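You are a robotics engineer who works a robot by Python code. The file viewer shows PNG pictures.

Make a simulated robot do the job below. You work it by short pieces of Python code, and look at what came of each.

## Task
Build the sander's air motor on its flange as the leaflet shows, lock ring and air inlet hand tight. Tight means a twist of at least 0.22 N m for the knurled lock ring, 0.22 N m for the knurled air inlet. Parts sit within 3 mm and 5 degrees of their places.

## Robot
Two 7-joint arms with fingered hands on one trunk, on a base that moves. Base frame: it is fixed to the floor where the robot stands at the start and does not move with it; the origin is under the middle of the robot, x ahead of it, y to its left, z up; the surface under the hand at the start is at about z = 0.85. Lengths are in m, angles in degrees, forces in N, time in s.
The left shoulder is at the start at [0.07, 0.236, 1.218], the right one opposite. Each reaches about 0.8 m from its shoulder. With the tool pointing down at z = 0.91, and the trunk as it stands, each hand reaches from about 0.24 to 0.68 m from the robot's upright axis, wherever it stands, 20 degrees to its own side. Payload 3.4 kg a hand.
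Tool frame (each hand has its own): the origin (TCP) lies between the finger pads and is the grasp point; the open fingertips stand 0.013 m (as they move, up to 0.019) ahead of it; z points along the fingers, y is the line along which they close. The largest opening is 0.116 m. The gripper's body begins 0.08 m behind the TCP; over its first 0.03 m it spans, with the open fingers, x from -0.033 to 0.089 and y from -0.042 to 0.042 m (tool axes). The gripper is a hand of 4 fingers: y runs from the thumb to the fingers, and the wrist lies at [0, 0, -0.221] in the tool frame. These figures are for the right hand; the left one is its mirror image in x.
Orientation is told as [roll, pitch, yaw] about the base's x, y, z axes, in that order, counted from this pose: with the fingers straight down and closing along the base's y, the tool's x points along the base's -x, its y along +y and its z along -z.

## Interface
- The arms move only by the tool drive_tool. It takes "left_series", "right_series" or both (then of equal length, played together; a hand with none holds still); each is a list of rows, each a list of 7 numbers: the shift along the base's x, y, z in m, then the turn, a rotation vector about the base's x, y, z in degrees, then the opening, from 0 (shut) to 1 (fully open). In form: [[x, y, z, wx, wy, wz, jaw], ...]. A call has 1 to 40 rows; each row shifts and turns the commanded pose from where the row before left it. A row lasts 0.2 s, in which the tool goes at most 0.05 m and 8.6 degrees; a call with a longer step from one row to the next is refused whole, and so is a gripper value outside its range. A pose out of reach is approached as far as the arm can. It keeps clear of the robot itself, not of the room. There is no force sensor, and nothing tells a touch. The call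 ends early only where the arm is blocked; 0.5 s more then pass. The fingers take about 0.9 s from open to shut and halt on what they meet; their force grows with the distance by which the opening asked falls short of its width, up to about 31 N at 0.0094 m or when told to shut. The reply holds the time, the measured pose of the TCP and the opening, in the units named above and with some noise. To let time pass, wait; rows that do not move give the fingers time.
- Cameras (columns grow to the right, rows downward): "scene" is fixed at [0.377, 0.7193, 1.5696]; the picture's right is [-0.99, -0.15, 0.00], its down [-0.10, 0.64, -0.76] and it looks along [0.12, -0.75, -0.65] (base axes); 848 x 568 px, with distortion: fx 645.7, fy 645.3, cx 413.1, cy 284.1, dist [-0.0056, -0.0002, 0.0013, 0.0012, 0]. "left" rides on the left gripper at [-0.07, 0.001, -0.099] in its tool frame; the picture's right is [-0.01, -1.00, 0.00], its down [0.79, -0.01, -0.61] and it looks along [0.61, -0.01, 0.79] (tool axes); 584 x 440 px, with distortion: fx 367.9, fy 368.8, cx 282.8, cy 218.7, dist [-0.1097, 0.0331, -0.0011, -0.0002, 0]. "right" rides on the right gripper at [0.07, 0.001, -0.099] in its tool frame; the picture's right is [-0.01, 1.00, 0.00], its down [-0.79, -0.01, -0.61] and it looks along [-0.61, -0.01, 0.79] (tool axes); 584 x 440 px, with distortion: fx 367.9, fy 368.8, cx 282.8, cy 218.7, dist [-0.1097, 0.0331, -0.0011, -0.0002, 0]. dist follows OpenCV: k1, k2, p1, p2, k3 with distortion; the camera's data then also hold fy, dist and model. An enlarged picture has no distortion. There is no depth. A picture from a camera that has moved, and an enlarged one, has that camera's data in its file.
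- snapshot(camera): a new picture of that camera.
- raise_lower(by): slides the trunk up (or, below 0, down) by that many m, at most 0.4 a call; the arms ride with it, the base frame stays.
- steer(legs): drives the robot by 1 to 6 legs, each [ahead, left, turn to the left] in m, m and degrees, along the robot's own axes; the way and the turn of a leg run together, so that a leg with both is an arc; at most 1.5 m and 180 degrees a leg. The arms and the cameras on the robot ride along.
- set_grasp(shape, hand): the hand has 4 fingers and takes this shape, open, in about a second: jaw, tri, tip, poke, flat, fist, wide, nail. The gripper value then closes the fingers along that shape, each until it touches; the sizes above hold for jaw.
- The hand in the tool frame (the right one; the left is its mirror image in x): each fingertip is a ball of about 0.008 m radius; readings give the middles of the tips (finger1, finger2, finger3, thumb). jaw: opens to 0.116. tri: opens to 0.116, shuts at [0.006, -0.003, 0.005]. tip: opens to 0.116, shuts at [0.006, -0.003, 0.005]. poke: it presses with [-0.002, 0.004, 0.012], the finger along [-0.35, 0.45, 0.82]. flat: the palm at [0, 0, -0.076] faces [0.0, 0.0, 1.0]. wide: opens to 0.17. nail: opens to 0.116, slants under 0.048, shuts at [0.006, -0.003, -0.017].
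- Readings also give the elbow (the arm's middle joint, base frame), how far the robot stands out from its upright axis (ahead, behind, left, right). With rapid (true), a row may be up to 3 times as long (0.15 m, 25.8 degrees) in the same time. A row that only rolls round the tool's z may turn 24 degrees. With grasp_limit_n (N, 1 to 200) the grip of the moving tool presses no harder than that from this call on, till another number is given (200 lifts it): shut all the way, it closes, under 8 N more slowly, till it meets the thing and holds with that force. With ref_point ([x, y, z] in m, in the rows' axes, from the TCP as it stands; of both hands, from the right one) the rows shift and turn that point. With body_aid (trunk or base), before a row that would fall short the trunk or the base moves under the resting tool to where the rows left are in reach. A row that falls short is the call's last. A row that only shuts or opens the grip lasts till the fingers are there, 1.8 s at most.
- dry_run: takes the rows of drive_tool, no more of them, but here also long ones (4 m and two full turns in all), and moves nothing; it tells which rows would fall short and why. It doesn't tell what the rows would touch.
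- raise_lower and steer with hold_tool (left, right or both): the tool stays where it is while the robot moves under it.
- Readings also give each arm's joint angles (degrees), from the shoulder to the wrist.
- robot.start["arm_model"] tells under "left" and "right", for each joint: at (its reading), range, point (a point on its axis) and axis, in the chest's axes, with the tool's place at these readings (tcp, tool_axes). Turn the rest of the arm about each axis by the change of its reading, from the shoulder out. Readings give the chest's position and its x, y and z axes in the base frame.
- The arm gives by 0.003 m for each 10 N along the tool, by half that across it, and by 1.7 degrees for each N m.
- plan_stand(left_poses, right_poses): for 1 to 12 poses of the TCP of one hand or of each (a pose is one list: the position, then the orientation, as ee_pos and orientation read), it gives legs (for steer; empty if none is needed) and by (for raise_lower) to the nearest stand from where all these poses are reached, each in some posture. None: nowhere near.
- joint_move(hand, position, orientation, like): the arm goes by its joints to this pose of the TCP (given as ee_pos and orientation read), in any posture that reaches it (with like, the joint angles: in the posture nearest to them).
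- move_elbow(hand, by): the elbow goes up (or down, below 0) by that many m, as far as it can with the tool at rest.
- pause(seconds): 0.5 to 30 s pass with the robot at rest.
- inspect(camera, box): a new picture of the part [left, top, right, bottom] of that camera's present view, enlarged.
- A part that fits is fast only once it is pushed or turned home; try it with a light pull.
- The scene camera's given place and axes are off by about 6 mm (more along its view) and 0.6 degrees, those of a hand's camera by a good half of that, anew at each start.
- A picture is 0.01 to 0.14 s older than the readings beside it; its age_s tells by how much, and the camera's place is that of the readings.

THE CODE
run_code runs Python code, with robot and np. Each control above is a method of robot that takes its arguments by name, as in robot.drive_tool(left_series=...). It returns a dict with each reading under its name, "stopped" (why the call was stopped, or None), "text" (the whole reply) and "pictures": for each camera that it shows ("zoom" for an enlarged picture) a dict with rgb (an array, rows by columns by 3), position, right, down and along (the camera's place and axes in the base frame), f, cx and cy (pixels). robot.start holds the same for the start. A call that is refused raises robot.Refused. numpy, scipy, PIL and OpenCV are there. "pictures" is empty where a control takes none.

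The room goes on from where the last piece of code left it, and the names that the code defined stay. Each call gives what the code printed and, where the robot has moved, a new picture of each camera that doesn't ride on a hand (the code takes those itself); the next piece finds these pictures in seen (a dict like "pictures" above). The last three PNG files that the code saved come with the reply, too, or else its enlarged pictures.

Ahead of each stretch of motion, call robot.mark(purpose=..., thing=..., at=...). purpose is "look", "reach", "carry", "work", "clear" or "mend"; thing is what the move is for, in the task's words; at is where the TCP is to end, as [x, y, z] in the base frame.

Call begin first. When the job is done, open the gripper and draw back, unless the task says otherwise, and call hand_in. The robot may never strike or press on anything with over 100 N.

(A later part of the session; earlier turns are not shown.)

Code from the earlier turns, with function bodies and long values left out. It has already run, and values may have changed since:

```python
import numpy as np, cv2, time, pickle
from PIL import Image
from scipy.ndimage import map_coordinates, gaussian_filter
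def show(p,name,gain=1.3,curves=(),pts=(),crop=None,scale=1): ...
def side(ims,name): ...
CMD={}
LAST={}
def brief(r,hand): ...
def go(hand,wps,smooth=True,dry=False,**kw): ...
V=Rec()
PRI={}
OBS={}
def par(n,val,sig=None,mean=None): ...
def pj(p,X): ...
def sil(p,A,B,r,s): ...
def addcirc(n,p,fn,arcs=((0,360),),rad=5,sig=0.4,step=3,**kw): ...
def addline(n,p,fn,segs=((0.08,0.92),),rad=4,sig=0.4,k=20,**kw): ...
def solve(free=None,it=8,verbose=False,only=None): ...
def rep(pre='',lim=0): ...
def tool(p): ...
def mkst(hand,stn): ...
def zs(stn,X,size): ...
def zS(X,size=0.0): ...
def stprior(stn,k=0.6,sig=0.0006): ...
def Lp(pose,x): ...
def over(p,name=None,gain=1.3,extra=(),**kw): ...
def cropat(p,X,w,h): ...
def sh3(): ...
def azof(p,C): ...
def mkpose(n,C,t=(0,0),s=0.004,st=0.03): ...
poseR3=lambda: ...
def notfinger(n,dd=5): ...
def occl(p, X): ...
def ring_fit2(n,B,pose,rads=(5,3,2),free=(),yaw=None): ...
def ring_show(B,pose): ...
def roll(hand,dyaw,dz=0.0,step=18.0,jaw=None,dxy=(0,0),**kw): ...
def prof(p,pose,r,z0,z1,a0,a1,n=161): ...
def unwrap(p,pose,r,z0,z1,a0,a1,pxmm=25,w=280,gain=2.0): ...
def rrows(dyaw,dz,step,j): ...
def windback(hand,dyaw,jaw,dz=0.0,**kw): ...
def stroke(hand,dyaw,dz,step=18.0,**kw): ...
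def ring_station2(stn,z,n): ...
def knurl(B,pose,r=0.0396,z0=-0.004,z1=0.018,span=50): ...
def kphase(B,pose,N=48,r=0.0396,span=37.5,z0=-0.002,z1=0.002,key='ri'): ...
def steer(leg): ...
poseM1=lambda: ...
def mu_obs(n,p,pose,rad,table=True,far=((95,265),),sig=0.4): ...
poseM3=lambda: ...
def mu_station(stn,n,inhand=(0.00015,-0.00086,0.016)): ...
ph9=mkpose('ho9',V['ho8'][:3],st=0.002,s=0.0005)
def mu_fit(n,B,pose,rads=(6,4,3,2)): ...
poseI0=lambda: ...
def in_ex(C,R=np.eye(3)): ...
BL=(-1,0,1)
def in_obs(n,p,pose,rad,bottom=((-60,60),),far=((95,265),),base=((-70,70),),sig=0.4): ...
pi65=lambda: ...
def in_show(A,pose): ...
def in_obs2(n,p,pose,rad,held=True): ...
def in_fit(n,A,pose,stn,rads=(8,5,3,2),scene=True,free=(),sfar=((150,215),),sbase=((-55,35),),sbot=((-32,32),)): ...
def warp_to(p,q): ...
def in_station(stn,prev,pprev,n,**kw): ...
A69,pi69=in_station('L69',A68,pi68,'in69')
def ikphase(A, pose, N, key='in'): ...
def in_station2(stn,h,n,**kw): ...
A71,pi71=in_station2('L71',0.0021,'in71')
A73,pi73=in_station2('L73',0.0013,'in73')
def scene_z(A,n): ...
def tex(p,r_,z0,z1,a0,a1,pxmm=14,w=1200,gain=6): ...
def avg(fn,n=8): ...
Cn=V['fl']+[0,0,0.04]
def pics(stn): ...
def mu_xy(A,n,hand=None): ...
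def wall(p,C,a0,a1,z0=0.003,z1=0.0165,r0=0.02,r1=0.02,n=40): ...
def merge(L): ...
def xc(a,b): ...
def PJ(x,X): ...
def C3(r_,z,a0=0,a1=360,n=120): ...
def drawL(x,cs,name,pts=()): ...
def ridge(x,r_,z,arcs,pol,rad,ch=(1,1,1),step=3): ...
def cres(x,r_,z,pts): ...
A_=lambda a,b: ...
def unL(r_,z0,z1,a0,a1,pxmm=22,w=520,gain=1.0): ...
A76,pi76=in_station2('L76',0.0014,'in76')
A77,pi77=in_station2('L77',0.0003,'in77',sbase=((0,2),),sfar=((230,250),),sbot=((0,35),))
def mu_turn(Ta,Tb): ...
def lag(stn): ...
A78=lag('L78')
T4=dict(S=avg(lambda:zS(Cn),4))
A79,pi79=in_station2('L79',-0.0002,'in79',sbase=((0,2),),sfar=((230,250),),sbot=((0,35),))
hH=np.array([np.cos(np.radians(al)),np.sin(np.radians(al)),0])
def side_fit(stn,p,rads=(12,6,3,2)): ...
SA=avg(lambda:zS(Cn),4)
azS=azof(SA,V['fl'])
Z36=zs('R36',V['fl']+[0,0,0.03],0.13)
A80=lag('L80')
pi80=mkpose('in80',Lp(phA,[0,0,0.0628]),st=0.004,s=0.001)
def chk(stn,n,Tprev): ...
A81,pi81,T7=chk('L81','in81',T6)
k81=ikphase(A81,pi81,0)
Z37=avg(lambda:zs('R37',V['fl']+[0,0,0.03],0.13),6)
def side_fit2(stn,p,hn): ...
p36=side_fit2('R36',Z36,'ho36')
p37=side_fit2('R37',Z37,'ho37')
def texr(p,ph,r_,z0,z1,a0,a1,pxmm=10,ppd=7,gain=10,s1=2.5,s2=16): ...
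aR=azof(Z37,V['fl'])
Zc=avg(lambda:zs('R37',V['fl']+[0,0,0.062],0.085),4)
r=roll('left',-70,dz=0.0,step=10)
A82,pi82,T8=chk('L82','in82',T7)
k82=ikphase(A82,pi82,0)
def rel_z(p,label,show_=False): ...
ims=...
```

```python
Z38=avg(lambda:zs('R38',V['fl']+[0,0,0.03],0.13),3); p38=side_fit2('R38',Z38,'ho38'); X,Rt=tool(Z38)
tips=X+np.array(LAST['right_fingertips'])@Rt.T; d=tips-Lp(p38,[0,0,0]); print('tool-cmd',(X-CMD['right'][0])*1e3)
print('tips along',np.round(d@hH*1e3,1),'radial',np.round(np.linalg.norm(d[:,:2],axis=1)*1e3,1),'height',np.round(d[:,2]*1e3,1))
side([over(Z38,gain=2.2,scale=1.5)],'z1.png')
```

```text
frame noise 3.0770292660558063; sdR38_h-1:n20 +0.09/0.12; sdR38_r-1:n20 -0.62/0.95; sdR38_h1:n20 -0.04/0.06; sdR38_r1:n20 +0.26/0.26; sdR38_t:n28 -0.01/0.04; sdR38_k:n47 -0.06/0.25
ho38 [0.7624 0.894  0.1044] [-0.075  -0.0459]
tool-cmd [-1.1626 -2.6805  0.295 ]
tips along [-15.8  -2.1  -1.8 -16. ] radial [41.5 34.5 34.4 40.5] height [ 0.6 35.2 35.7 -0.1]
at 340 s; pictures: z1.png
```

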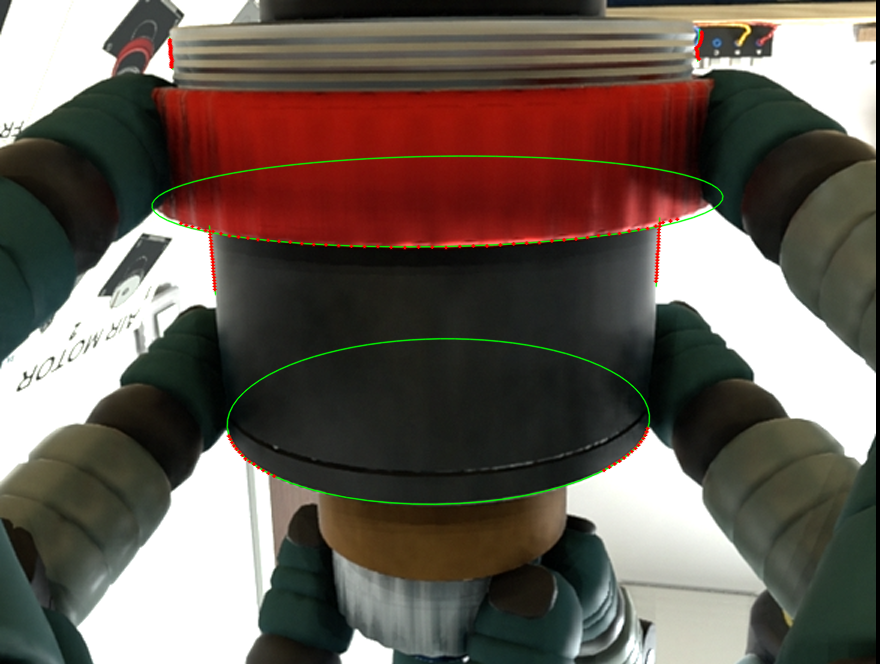

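```python
r=roll('left',-75,dz=0.0,step=10); brief(r,'right')
A83,pi83,T9=chk('L83','in83',T8); k83=ikphase(A83,pi83,0)
im=rel_z(T9['S'],'S8')
side([over(A82['in'],gain=1.6),over(A83['in'],gain=1.6),im],'z1.png')
```

```text
t 342.7 stop None left pos [0.4681, -0.0659, 0.9835] ori [0.2, 0.1, -65.4] gap 0.0069 q [89.1, 2.0, -90.4, 74.2, -91.0, 89.2, -83.3]
   cmd [ 0.4685 -0.0627  0.9839] [  0.   0. -65.] 0.0 meas-cmd mm [-0.4 -3.2 -0.4] tips [[-0.0191, 0.0042, 0.0021], [0.0184, 0.0041, 0.0025], [0.0187, -0.0081, 0.0021], [-0.0208, -0.0037, -0.0005]]
t 342.7 stop None right pos [0.4643, -0.0774, 0.9278] ori [0.3, -68.6, 74.7] gap 0.0549 q [49.8, 61.2, -79.0, 105.3, -37.4, 26.9, 2.0]
   cmd [ 0.4669 -0.0735  0.9288] [  0. -69.  75.] 0.0 meas-cmd mm [-2.6 -3.9 -1. ] tips [[0.0184, 0.0383, 0.0036], [-0.0188, 0.0345, 0.0037], [-0.0185, -0.0325, 0.0044], [0.0194, -0.0365, 0.0026]]
bs_L83_1:n12 +0.01/0.06; bs_L83_2:n16 -0.04/0.08; bs_L83_0:n4 -0.05/0.39

tool-cmd [-0.16 -1.71 -0.33]
yaw lag: picture -0.31, reading -0.30, -0.40
inlet [ 0.07 -0.65 63.03] in tool [-1.2  -0.62 10.49]
frame noise 1.0810145659899044; muffler offset [-0.25 -1.02] [-0.4  -0.99] turn [(-0.5, np.float64(2.35)), (101.0, np.float64(0.43)), (-23.0, np.float64(0.29)), (64.0, np.float64(0.26))]
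S8 housing [-0.28 -1.  ] inlet x,z [-0.33 -0.21]  rz_e:n56 -0.02/0.19; rz_s:n20 -0.77/0.77; rz_St:n32 +0.00/0.04; rz_Sf:n13 -0.00/0.10
at 343 s; pictures: scene, z1.png
```

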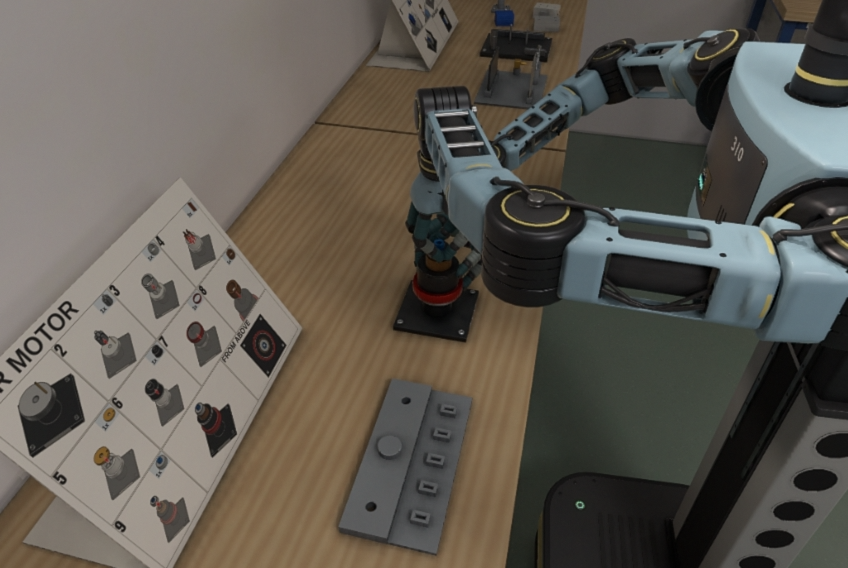

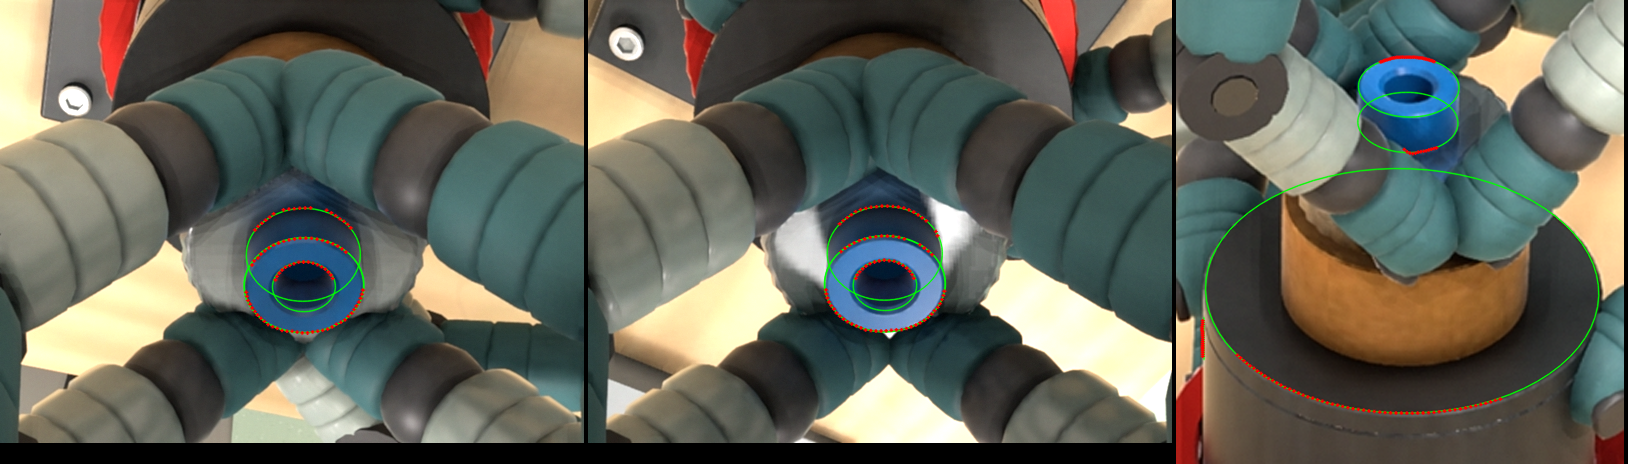

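```python
def rim(A,pose,name=None,w=1500):
    p=A['in']; X,Rt=tool(p); a0=np.degrees(np.arctan2(-Rt[1,0],-Rt[0,0])); C,R=pose(); rr=np.linspace(0.0195,0.0135,72)[:,None]; a=np.radians(np.r_[np.linspace(50,130,w//2),np.linspace(230,310,w//2)]+a0)
    Q=np.stack([rr*np.cos(a),rr*np.sin(a),0.0135+0*rr*a],-1).reshape(-1,3)@R.T+C; q=pj(p,Q).reshape(72,-1,2).astype(np.float32)
    im=cv2.remap(p['rgb'].astype(np.float32),q[...,0],q[...,1],cv2.INTER_CUBIC); im=np.ascontiguousarray(np.clip(im*1.7,0,255).astype(np.uint8))
    for k_ in range(0,w,w//16): cv2.line(im,(k_,64),(k_,71),(0,255,0),1)
    return im
Image.fromarray(np.vstack([rim(a_,p_) for a_,p_ in((A78,mkpose('tmp78',Lp(ph9,[0,0,0.0629]))),(A79,pi79),(A80,pi80),(A81,pi81),(A82,pi82),(A83,pi83))])).save('z1.png')
side([show(A_['in'],None,gain=1.7,crop=(160,190,440,340),scale=2.2) for A_ in(A81,A82,A83)],'z2.png')
```

```text
at 343 s; pictures: z1.png, z2.png
```

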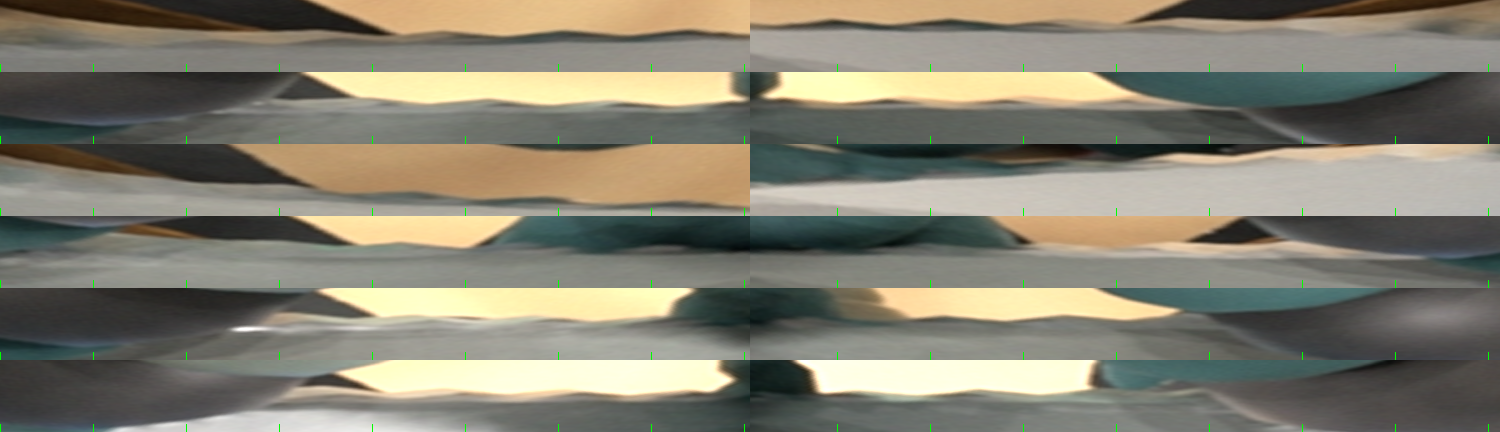

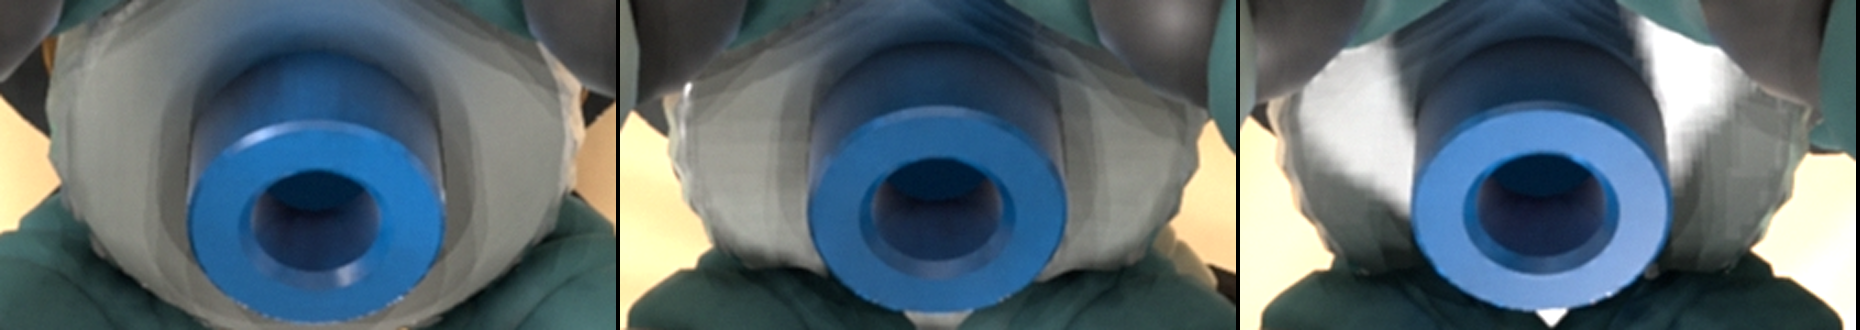

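```python
r=roll('left',-78,dz=0.0,step=10); brief(r,'right')
A84,pi84,T10=chk('L84','in84',T9)
Image.fromarray(np.vstack([rim(a_,p_) for a_,p_ in((A82,pi82),(A83,pi83),(A84,pi84))])).save('z2.png')
b=mkst('right','R39'); stprior('R39',0.0,0.002); V['st_R39'][:]=V['st_R38']; Z39=avg(lambda:zs('R39',V['fl']+[0,0,0.062],0.085),3)
side([over(A84['in'],gain=1.6),show(T10['S'],None,gain=1.8,crop=(250,60,600,500)),show(Z39,None,gain=2.2)],'z1.png')
Image.fromarray(np.vstack([unwrap(p_,ph9,0.017,0.058,0.072,azS-50,azS+50,pxmm=14,w=1000,gain=2.0) for p_ in(A77['S'],T8['S'],T9['S'],T10['S'])])).save('z3.png')
```

```text
t 345.0 stop None left pos [0.4671, -0.0649, 0.9866] ori [0.1, 0.1, -143.3] gap 0.0016 q [89.5, 2.5, -90.4, 74.7, -90.5, 89.1, -161.2]
   cmd [ 0.4685 -0.0627  0.9839] [   0.    0. -143.] 0.0 meas-cmd mm [-1.4 -2.2  2.7] tips [[-0.0189, 0.0074, 0.0041], [0.0193, -0.0068, -0.0028], [0.0196, -0.0123, 0.0042], [-0.0207, 0.0023, -0.0014]]
t 345.0 stop None right pos [0.4638, -0.0823, 0.9268] ori [0.3, -68.5, 74.6] gap 0.0522 q [49.5, 61.5, -78.8, 105.0, -37.1, 27.3, 1.6]
   cmd [ 0.4669 -0.0735  0.9288] [  0. -69.  75.] 0.0 meas-cmd mm [-3.1 -8.8 -2. ] tips [[0.0193, 0.0351, 0.0036], [-0.0193, 0.0347, 0.005], [-0.0185, -0.0325, 0.0044], [0.0188, -0.0338, 0.0025]]
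bs_L84_1:n14 -0.18/0.18; bs_L84_2:n20 -0.09/0.27; bs_L84_3:n22 -0.20/0.20

tool-cmd [-0.34 -2.79  2.56]
yaw lag: picture -0.18, reading -0.15, -0.30
inlet [ 0.81 -0.97 62.4 ] in tool [ 0.35  0.98 14.02]
frame noise 1.0826925802137835; muffler offset [-0.4  -0.99] [ 0.61 -1.38] turn [(13.5, np.float64(1.52)), (-1.5, np.float64(0.32)), (-86.0, np.float64(0.32)), (37.0, np.float64(0.31))]
frame noise 1.2346428173081712;
at 345 s; pictures: scene, z2.png, z1.png, z3.png
```

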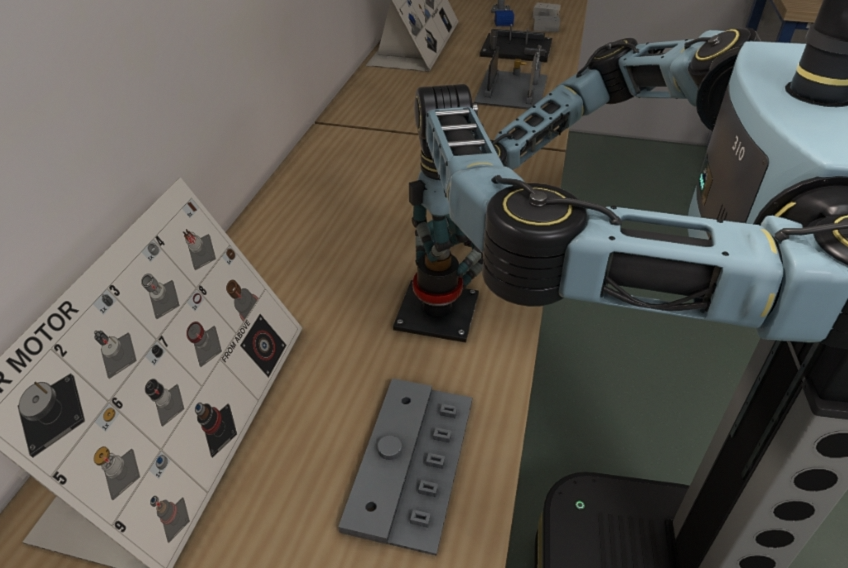

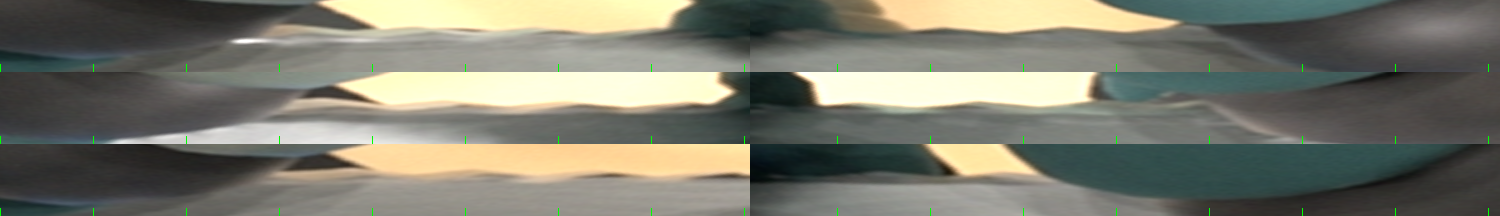

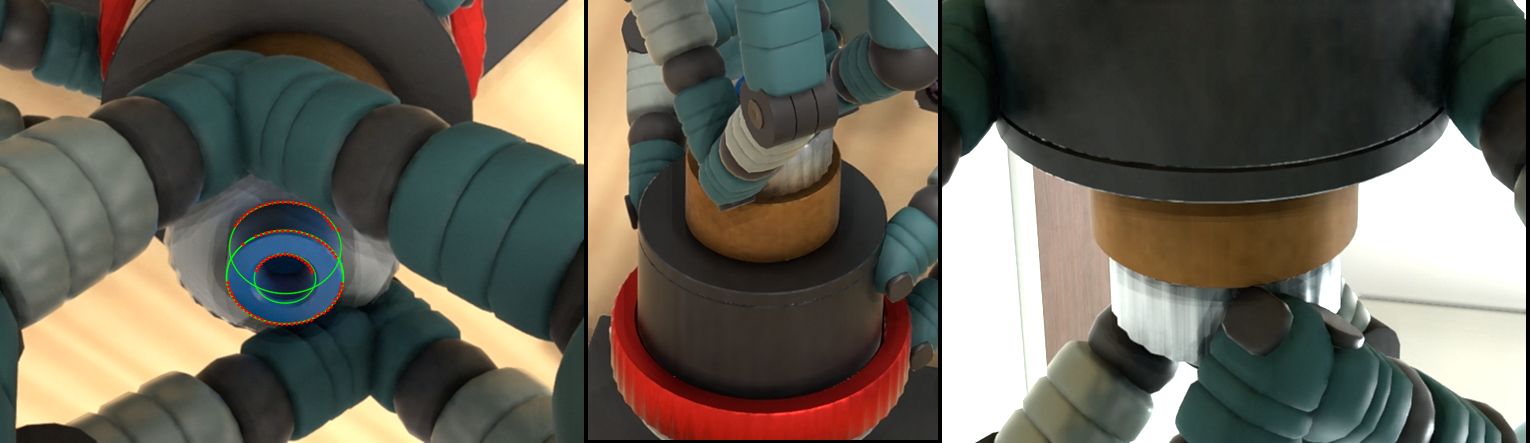

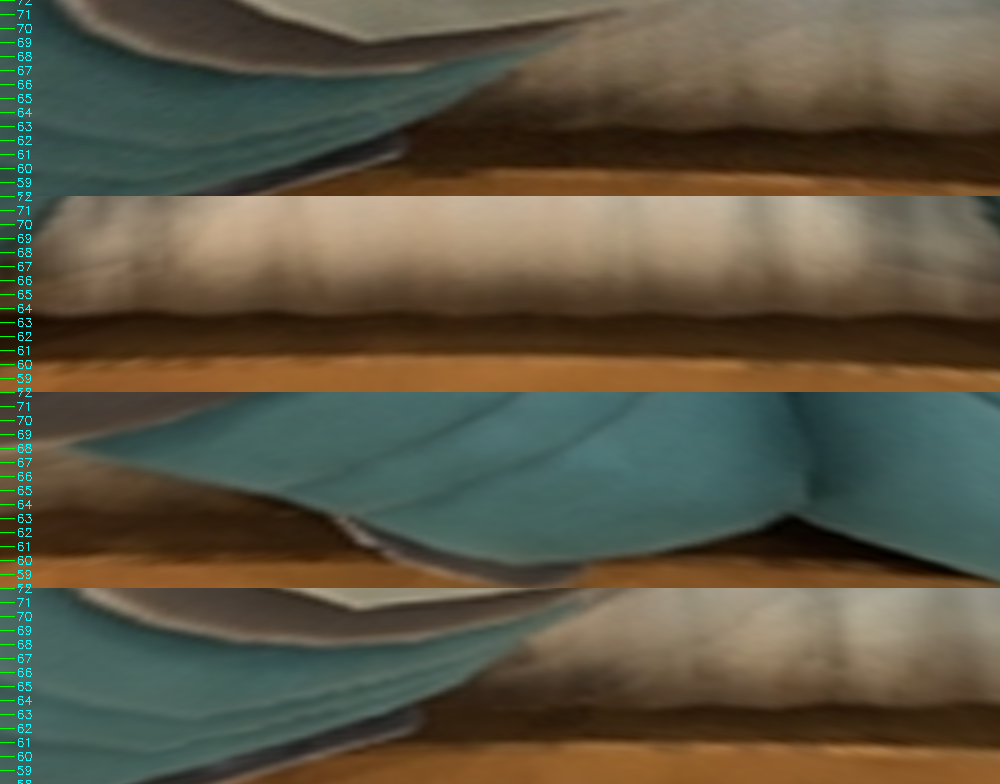

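```python
robot.mark(purpose='mend',thing='air inlet',at=[0.4685,-0.0655,0.986])
rl=[[0,0,0.0006,0,0,0,0.16],[0,0,0.0007,0,0,0,0.30],[0,0,0,0,0,0,0.30]]+rrows(165,0,21,0.30)
dR=0.003*hH; rr=[[0,0,0,0,0,0,0.0]]*2+[[float(dR[0]/3),float(dR[1]/3),0,0,0,0,0.0]]*3; rr+=[[0,0,0,0,0,0,0.0]]*(len(rl)-len(rr))
r=robot.drive_tool(left_series=rl,right_series=rr,grasp_limit_n=15)
CMD['left'][0]=CMD['left'][0]+[0,0,0.0013]; CMD['left'][1]=CMD['left'][1]+[0,0,165]; CMD['left'][2]=0.30; CMD['right'][0]=CMD['right'][0]+dR; brief(r,'left'); brief(r,'right')
A85,pi85,T11=chk('L85','in85',T10); im=rel_z(T11['S'],'S9')
b=mkst('right','R40'); stprior('R40',0.0,0.002); V['st_R40'][:]=V['st_R38']; Z40=avg(lambda:zs('R40',V['fl']+[0,0,0.03],0.13),3); p40=side_fit2('R40',Z40,'ho40'); X,Rt=tool(Z40)
tips=X+np.array(LAST['right_fingertips'])@Rt.T; d=tips-Lp(p40,[0,0,0]); print('tips along',np.round(d@hH*1e3,1),'radial',np.round(np.linalg.norm(d[:,:2],axis=1)*1e3,1),'height',np.round(d[:,2]*1e3,1))
side([over(A85['in'],gain=1.6),im,over(Z40,gain=2.2)],'z1.png')
```

```text
t 349.6 stop None left pos [0.466, -0.0642, 0.9863] ori [0.3, 0.1, 21.3] gap 0.0336 q [89.3, 2.9, -90.4, 74.9, -90.5, 89.3, 3.2]
   cmd [ 0.4685 -0.0627  0.9852] [ 0.  0. 22.] 0.3 meas-cmd mm [-2.5 -1.5  1.1] tips [[-0.0192, 0.0259, 0.0054], [0.0186, 0.0258, 0.005], [0.0198, -0.0262, 0.0043], [-0.0185, -0.0264, 0.0048]]
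t 349.6 stop None right pos [0.4636, -0.0827, 0.9278] ori [0.2, -68.4, 74.7] gap 0.0518 q [50.0, 61.3, -79.2, 105.0, -37.7, 27.1, 2.3]
   cmd [ 0.4677 -0.0706  0.9288] [  0. -69.  75.] 0.0 meas-cmd mm [ -4.1 -12.1  -1. ] tips [[0.0193, 0.0351, 0.0036], [-0.0193, 0.0347, 0.005], [-0.0185, -0.0325, 0.0044], [0.0192, -0.0342, 0.004]]
bs_L85_1:n28 +0.02/0.05; bs_L85_3:n8 -0.09/0.23

tool-cmd [-0.62 -2.92  0.43]
yaw lag: picture -0.52, reading -0.51, -0.70
inlet [-1.29 -0.85 57.94] in tool [ 0.99 -0.01 17.64]
frame noise 1.0806748435287956; muffler offset [ 0.61 -1.38] [0.85 0.27] turn [(-0.5, np.float64(1.28)), (23.5, np.float64(0.36)), (-45.0, np.float64(0.31)), (65.5, np.float64(0.3))]
S9 housing [0.37 0.67] inlet x,z [-0.35  0.34]  rz_e:n56 +0.01/0.07; rz_s:n20 +0.70/0.71
frame noise 1.0931746114591139; sdR40_h-1:n20 +0.07/0.08; sdR40_r-1:n20 -0.25/0.52; sdR40_h1:n20 -0.05/0.12; sdR40_r1:n20 +0.35/0.36; sdR40_t:n28 +0.01/0.14; sdR40_k:n49 -0.05/0.30
ho40 [ 0.7435  1.2276 -0.0658] [-0.1412  0.1338]
tips along [-23.5  -8.   -9.  -23.2] radial [41.9 35.1 34.2 41.7] height [-2.  33.4 32.9 -2.1]
at 350 s; pictures: scene, z1.png
```

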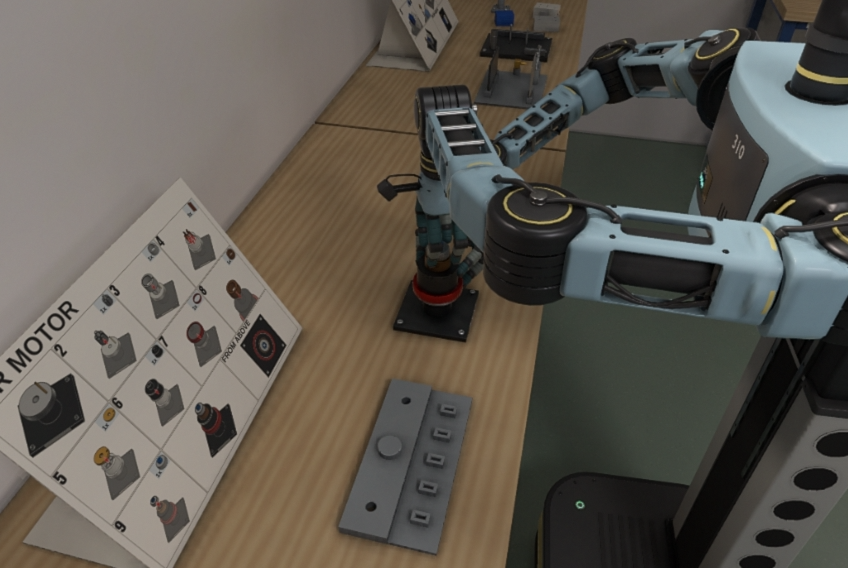

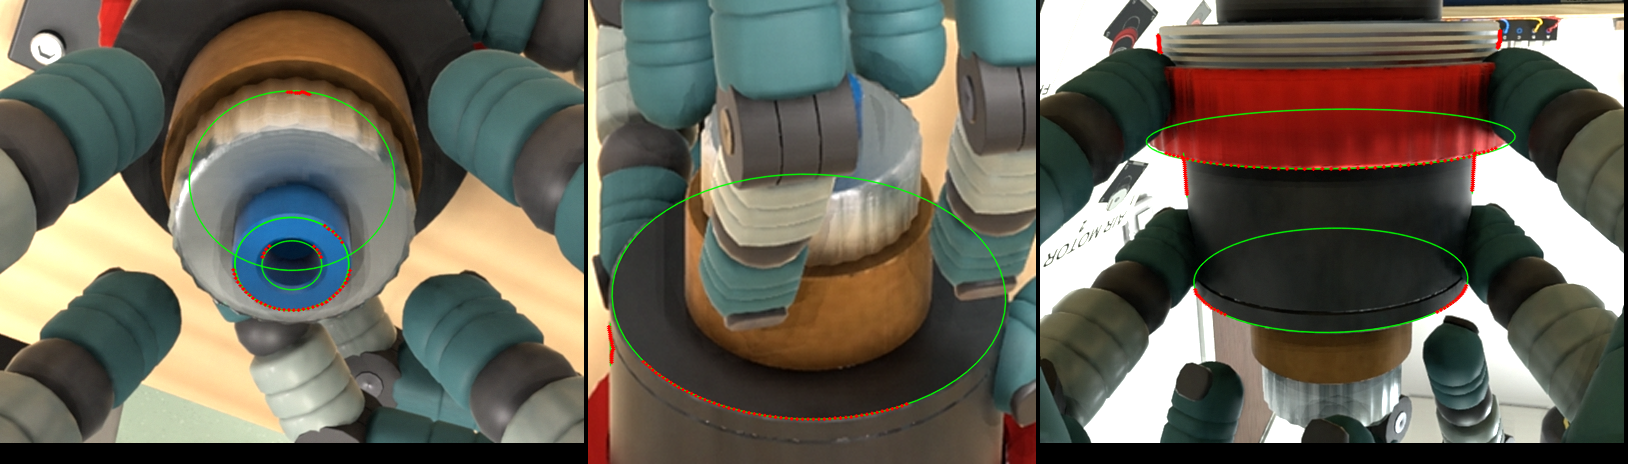

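```python
robot.mark(purpose='mend',thing='housing',at=[float(v) for v in CMD['right'][0]])
c=CMD['right'][0].copy()
r=go('right',[(c-0.004*hH,None,0.62,0.002),(c-0.002*hH,None,0.76,0.002),(c+0.0025*hH,None,0.76,0.003)],smooth=False)
brief(r,'left')
b=mkst('right','R41'); stprior('R41',0.0,0.002); V['st_R41'][:3]=V['st_R35'][:3]; Z41=avg(lambda:zs('R41',V['fl']+[0,0,0.03],0.13),3); p41=side_fit2('R41',Z41,'ho41'); X,Rt=tool(Z41)
tips=X+np.array(LAST['right_fingertips'])@Rt.T; d=tips-Lp(p41,[0,0,0]); print('tips along',np.round(d@hH*1e3,1),'across',np.round(d@[-hH[1],hH[0],0]*1e3,1),'radial',np.round(np.linalg.norm(d[:,:2],axis=1)*1e3,1),'height',np.round(d[:,2]*1e3,1))
A86=lag('L86'); T12=dict(S=avg(lambda:zS(Cn),4)); mu_turn(T11,T12)
side([over(Z41,gain=2.2),show(T12['S'],None,gain=1.8,crop=(250,60,650,540)),show(A86['in'],None,gain=1.5)],'z1.png')
```

```text
t 351.4 stop None right pos [0.4678, -0.0688, 0.9299] ori [0.4, -69.2, 74.5] gap 0.0908 q [49.7, 59.8, -78.8, 104.6, -37.3, 26.4, 2.0]
   cmd [ 0.4684 -0.0682  0.9288] [  0. -69.  75.] 0.76 meas-cmd mm [-0.6 -0.6  1.1] tips [[0.0189, 0.0534, 0.0051], [-0.0192, 0.0529, 0.0046], [-0.0196, -0.053, 0.0049], [0.019, -0.053, 0.0042]]
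t 351.4 stop None left pos [0.4677, -0.0625, 0.986] ori [0.2, 0.1, 21.5] gap 0.0336 q [89.4, 2.2, -90.4, 74.3, -90.5, 89.4, 3.4]
   cmd [ 0.4685 -0.0627  0.9852] [ 0.  0. 22.] 0.3 meas-cmd mm [-0.8  0.2  0.8] tips [[-0.0192, 0.0259, 0.0054], [0.0186, 0.0258, 0.005], [0.0198, -0.0262, 0.0043], [-0.0185, -0.0264, 0.0048]]
frame noise 7.686440461655928; sdR41_h-1:n19 +0.06/0.07; sdR41_r-1:n20 -0.25/0.32; sdR41_h1:n19 -0.06/0.10; sdR41_r1:n20 +0.38/0.50; sdR41_t:n28 -0.01/0.18; sdR41_k:n50 -0.07/0.30
ho41 [ 0.7552  1.2682 -0.0559] [-0.0835 -0.0643]
tips along [-5.6  7.5  7.5 -6.9] across [ 53.   52.4 -53.5 -53.4] radial [53.3 52.9 54.1 53.8] height [ 0.5 36.3 36.3  0.5]
bs_L86_1:n29 +0.01/0.16; bs_L86_3:n9 -0.02/0.06

tool-cmd [-0.16  0.37  0.15]
yaw lag: picture -0.55, reading -0.57, -0.50
frame noise 1.0808411451586508; muffler offset [0.85 0.27] [0.65 0.23] turn [(-0.5, np.float64(1.01)), (46.5, np.float64(0.32)), (-18.0, np.float64(0.31)), (-9.5, np.float64(0.21))]
at 351 s; pictures: scene, z1.png
```

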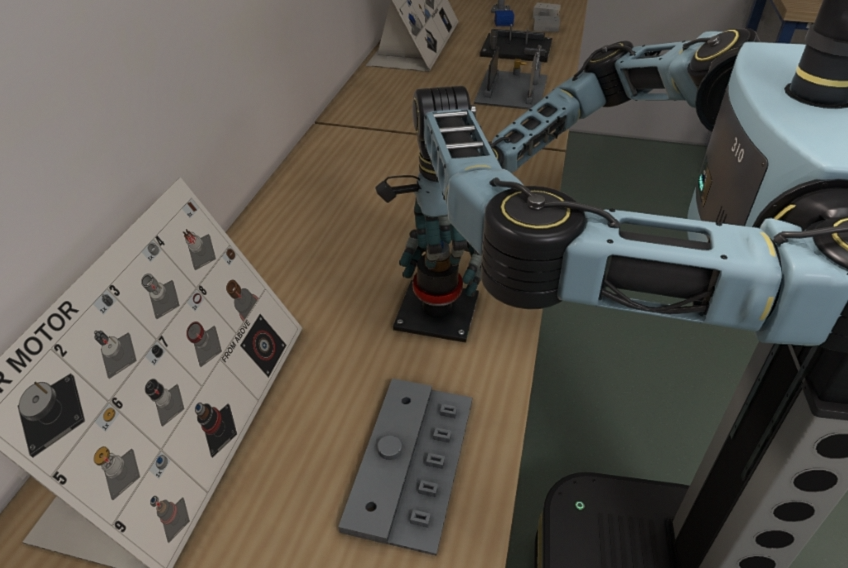

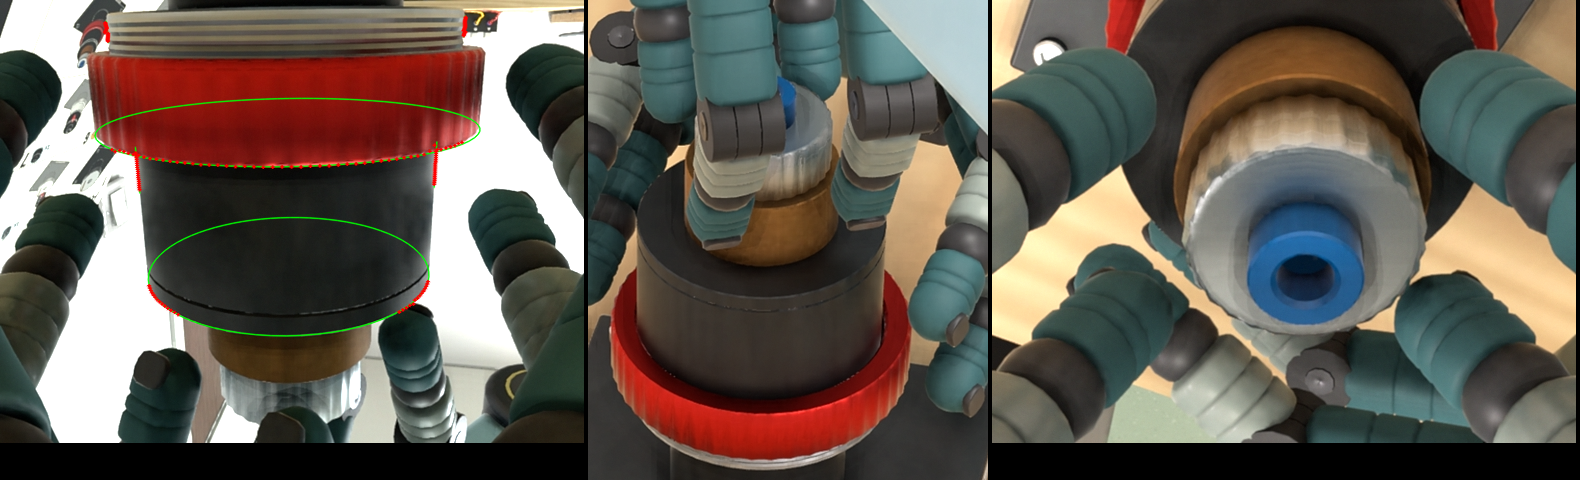

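```python
robot.mark(purpose='work',thing='air inlet',at=[0.4685,-0.0650,0.986])
r=robot.drive_tool(right_series=[[0,0,0,0,0,0,0.0]]*2,grasp_limit_n=13); CMD['right'][2]=0.0; brief(r,'right'); print(r['robot x, y, heading'],r['chest position'])
A87=lag('L87'); pi87=mkpose('in87',np.r_[V['fl'][:2]+[0.0005,0.0005],V['fl'][2]+0.0625],st=0.003,s=0.002); PRI['in87'][1][2]=0.0004
for rad in(16,10,5,2): in_obs2('in87_H',A87['in'],pi87,rad); solve(free=['in87'])
X,Rt=tool(A87['in']); rep('in87'); print('inlet',np.round((V['in87'][:3]-V['fl'])*1e3,2),'in tool',np.round(Rt.T@(V['in87'][:3]-X)*1e3,2))
b=mkst('right','R42'); stprior('R42',0.0,0.002); V['st_R42'][:]=V['st_R41']; Z42=avg(lambda:zs('R42',V['fl']+[0,0,0.04],0.13),3)
side([over(A87['in'],gain=1.6),show(Z42,None,gain=2.2)],'z1.png')
```

```text
t 353.1 stop None right pos [0.4677, -0.0684, 0.93] ori [0.3, -69.1, 74.5] gap 0.0709 q [49.8, 59.8, -78.8, 104.7, -37.3, 26.3, 2.1]
   cmd [ 0.4684 -0.0682  0.9288] [  0. -69.  75.] 0.0 meas-cmd mm [-0.7 -0.2  1.2] tips [[0.019, 0.0469, 0.004], [-0.0183, 0.0395, 0.0054], [-0.0198, -0.038, 0.005], [0.0191, -0.0465, 0.0054]]
[-0.0043, -0.0021, 0.4] [0.0021, -0.0009, 1.2148]
bs_L87_1:n29 +0.00/0.13; bs_L87_3:n7 +0.05/0.24

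tool-cmd [-0.17  0.14  0.24]
yaw lag: picture -0.58, reading -0.59, -0.50
in87_H_t:n34 -0.07/0.14; in87_H_f:n21 +0.40/0.40; in87_H_tn:n23 -0.57/0.57; in87_H_i:n17 -0.86/0.86; in87_H_k:n18 +0.65/0.83
inlet [ 1.7   0.29 62.44] in tool [-0.67 -2.69 12.95]
frame noise 1.1815071924309422;
at 353 s; pictures: scene, z1.png
```

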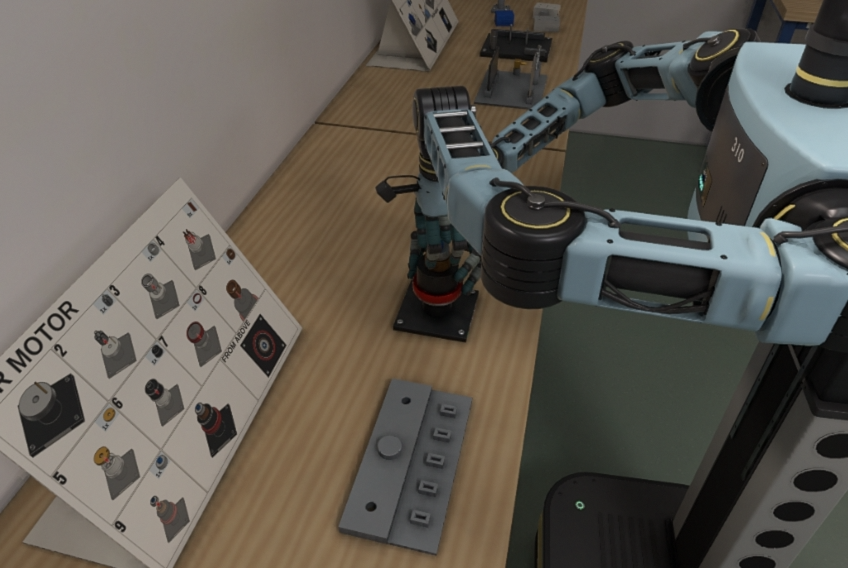

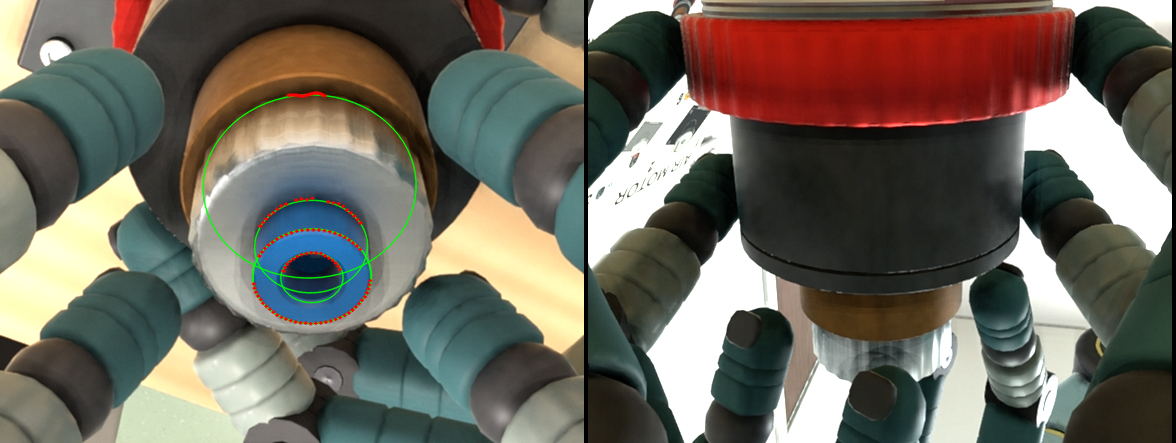

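```python
dL=Rt@np.array([-0.0002,-0.0024,0]); dL[2]=0.0001
rows=[[float(dL[0]/2),float(dL[1]/2),float(dL[2]/2),0,0,0,0.27],[float(dL[0]/2),float(dL[1]/2),float(dL[2]/2),0,0,0,0.22],[0,0,0,0,0,0,0.035]]+[[0,0,0,0,0,0,0.035]]*3
r=robot.drive_tool(left_series=rows,grasp_limit_n=16); CMD['left'][0]=CMD['left'][0]+dL; CMD['left'][2]=0.035; brief(r,'left'); brief(r,'right')
A88,pi88,T13=chk('L88','in88',T12)
def rview(stn):
    b=mkst('right',stn); stprior(stn,0.0,0.002); V['st_'+stn][:]=V['st_R41']; return avg(lambda:zs(stn,V['fl']+[0,0,0.062],0.085),3)
Z43=rview('R43')
side([over(A88['in'],gain=1.6),show(T13['S'],None,gain=1.8,crop=(250,60,650,540)),show(Z43,None,gain=2.2)],'z1.png')
```

```text
t 355.9 stop None left pos [0.4682, -0.0655, 0.9855] ori [0.2, 0.1, 21.5] gap 0.008 q [89.4, 1.4, -90.4, 73.2, -90.5, 89.5, 3.1]
   cmd [ 0.4696 -0.0649  0.9853] [ 0.  0. 22.] 0.035 meas-cmd mm [-1.4 -0.6  0.2] tips [[-0.0189, 0.0071, 0.0022], [0.0188, 0.0087, 0.0027], [0.019, -0.0106, 0.0022], [-0.0207, -0.0049, 0.0023]]
t 355.9 stop None right pos [0.4678, -0.0684, 0.9297] ori [0.4, -69.0, 74.5] gap 0.0603 q [49.8, 59.8, -78.8, 104.6, -37.3, 26.4, 2.1]
   cmd [ 0.4684 -0.0682  0.9288] [  0. -69.  75.] 0.0 meas-cmd mm [-0.6 -0.2  0.9] tips [[0.019, 0.0421, 0.0052], [-0.0187, 0.034, 0.0053], [-0.0188, -0.0338, 0.0057], [0.0188, -0.0401, 0.0046]]
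bs_L88_1:n29 +0.00/0.02; bs_L88_2:n9 -0.01/0.02; bs_L88_3:n7 -0.04/0.22

tool-cmd [-1.33 -0.04  0.8 ]
yaw lag: picture -0.48, reading -0.46, -0.50
inlet [ 0.13 -1.03 62.71] in tool [ 0.33 -1.22 13.34]
frame noise 1.080115602486402; muffler offset [0.65 0.23] [ 0.31 -1.15] turn [(0.0, np.float64(1.16)), (-19.0, np.float64(0.37)), (-48.5, np.float64(0.3)), (-78.0, np.float64(0.27))]
frame noise 1.0867235487614468;
at 356 s; pictures: scene, z1.png
```

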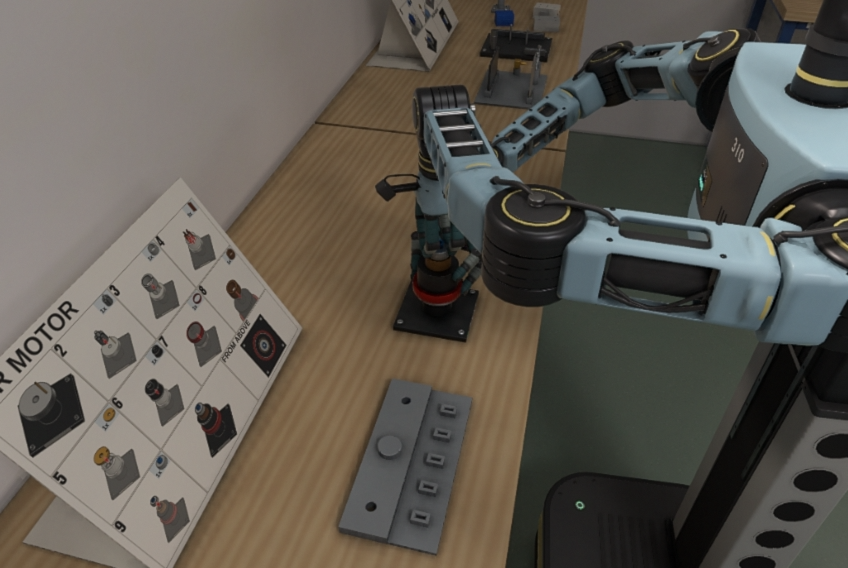

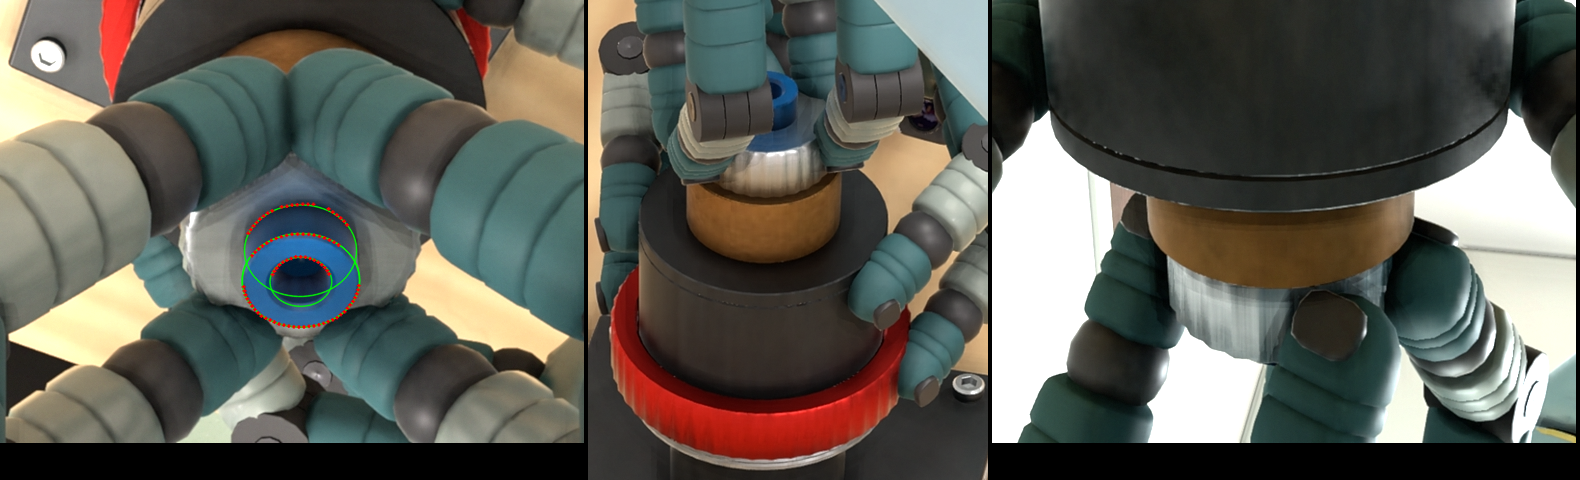

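```python
r=roll('left',-12,dz=0.0,step=4); brief(r,'right')
A89,pi89,T14=chk('L89','in89',T13); Z44=rview('R44')
def knS(T):
    C,_=mu_xy(T,'mxa'); return unwrap(T['S'],lambda:(np.r_[V['fl'][:2]+[0.0003,-0.0008],V['fl'][2]],np.eye(3)),0.017,0.059,0.080,azS-50,azS+50,pxmm=10,w=1000,gain=2.0)
Image.fromarray(np.vstack([knS(T_) for T_ in(T12,T13,T14)])).save('z2.png')
side([over(A89['in'],gain=1.6),show(Z43,None,gain=2.2,crop=(130,200,470,400),scale=1.8),show(Z44,None,gain=2.2,crop=(130,200,470,400),scale=1.8)],'z1.png')
```

```text
t 357.4 stop None left pos [0.4677, -0.0653, 0.9873] ori [0.1, 0.1, 9.9] gap 0.0045 q [89.6, 1.2, -90.3, 73.1, -90.3, 89.6, -8.4]
   cmd [ 0.4696 -0.0649  0.9853] [ 0.  0. 10.] 0.035 meas-cmd mm [-1.9 -0.4  2. ] tips [[-0.019, 0.0078, 0.0035], [0.0197, 0.0036, 0.0013], [0.0188, -0.0075, 0.0021], [-0.02, 0.0003, 0.0008]]
t 357.4 stop None right pos [0.4675, -0.0685, 0.9295] ori [0.7, -68.8, 74.4] gap 0.0598 q [50.2, 59.8, -79.2, 104.6, -37.7, 26.5, 2.7]
   cmd [ 0.4684 -0.0682  0.9288] [  0. -69.  75.] 0.0 meas-cmd mm [-0.9 -0.3  0.7] tips [[0.0188, 0.0409, 0.0056], [-0.0187, 0.034, 0.0053], [-0.0185, -0.0333, 0.0041], [0.0188, -0.0401, 0.0046]]
bs_L89_1:n32 -0.07/0.16; bs_L89_3:n8 -0.13/0.21

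tool-cmd [-0.54 -2.4   2.39]
yaw lag: picture -0.17, reading -0.16, -0.10
inlet [ 1.79 -1.53 62.63] in tool [-1.1   0.43 15.01]
frame noise 1.0824699720625837; muffler offset [ 0.31 -1.15] [ 0.27 -1.29] turn [(-0.5, np.float64(2.69)), (75.0, np.float64(0.31)), (-43.0, np.float64(0.3)), (-19.5, np.float64(0.28))]
frame noise 1.103421013842655;
at 357 s; pictures: scene, z2.png, z1.png
```

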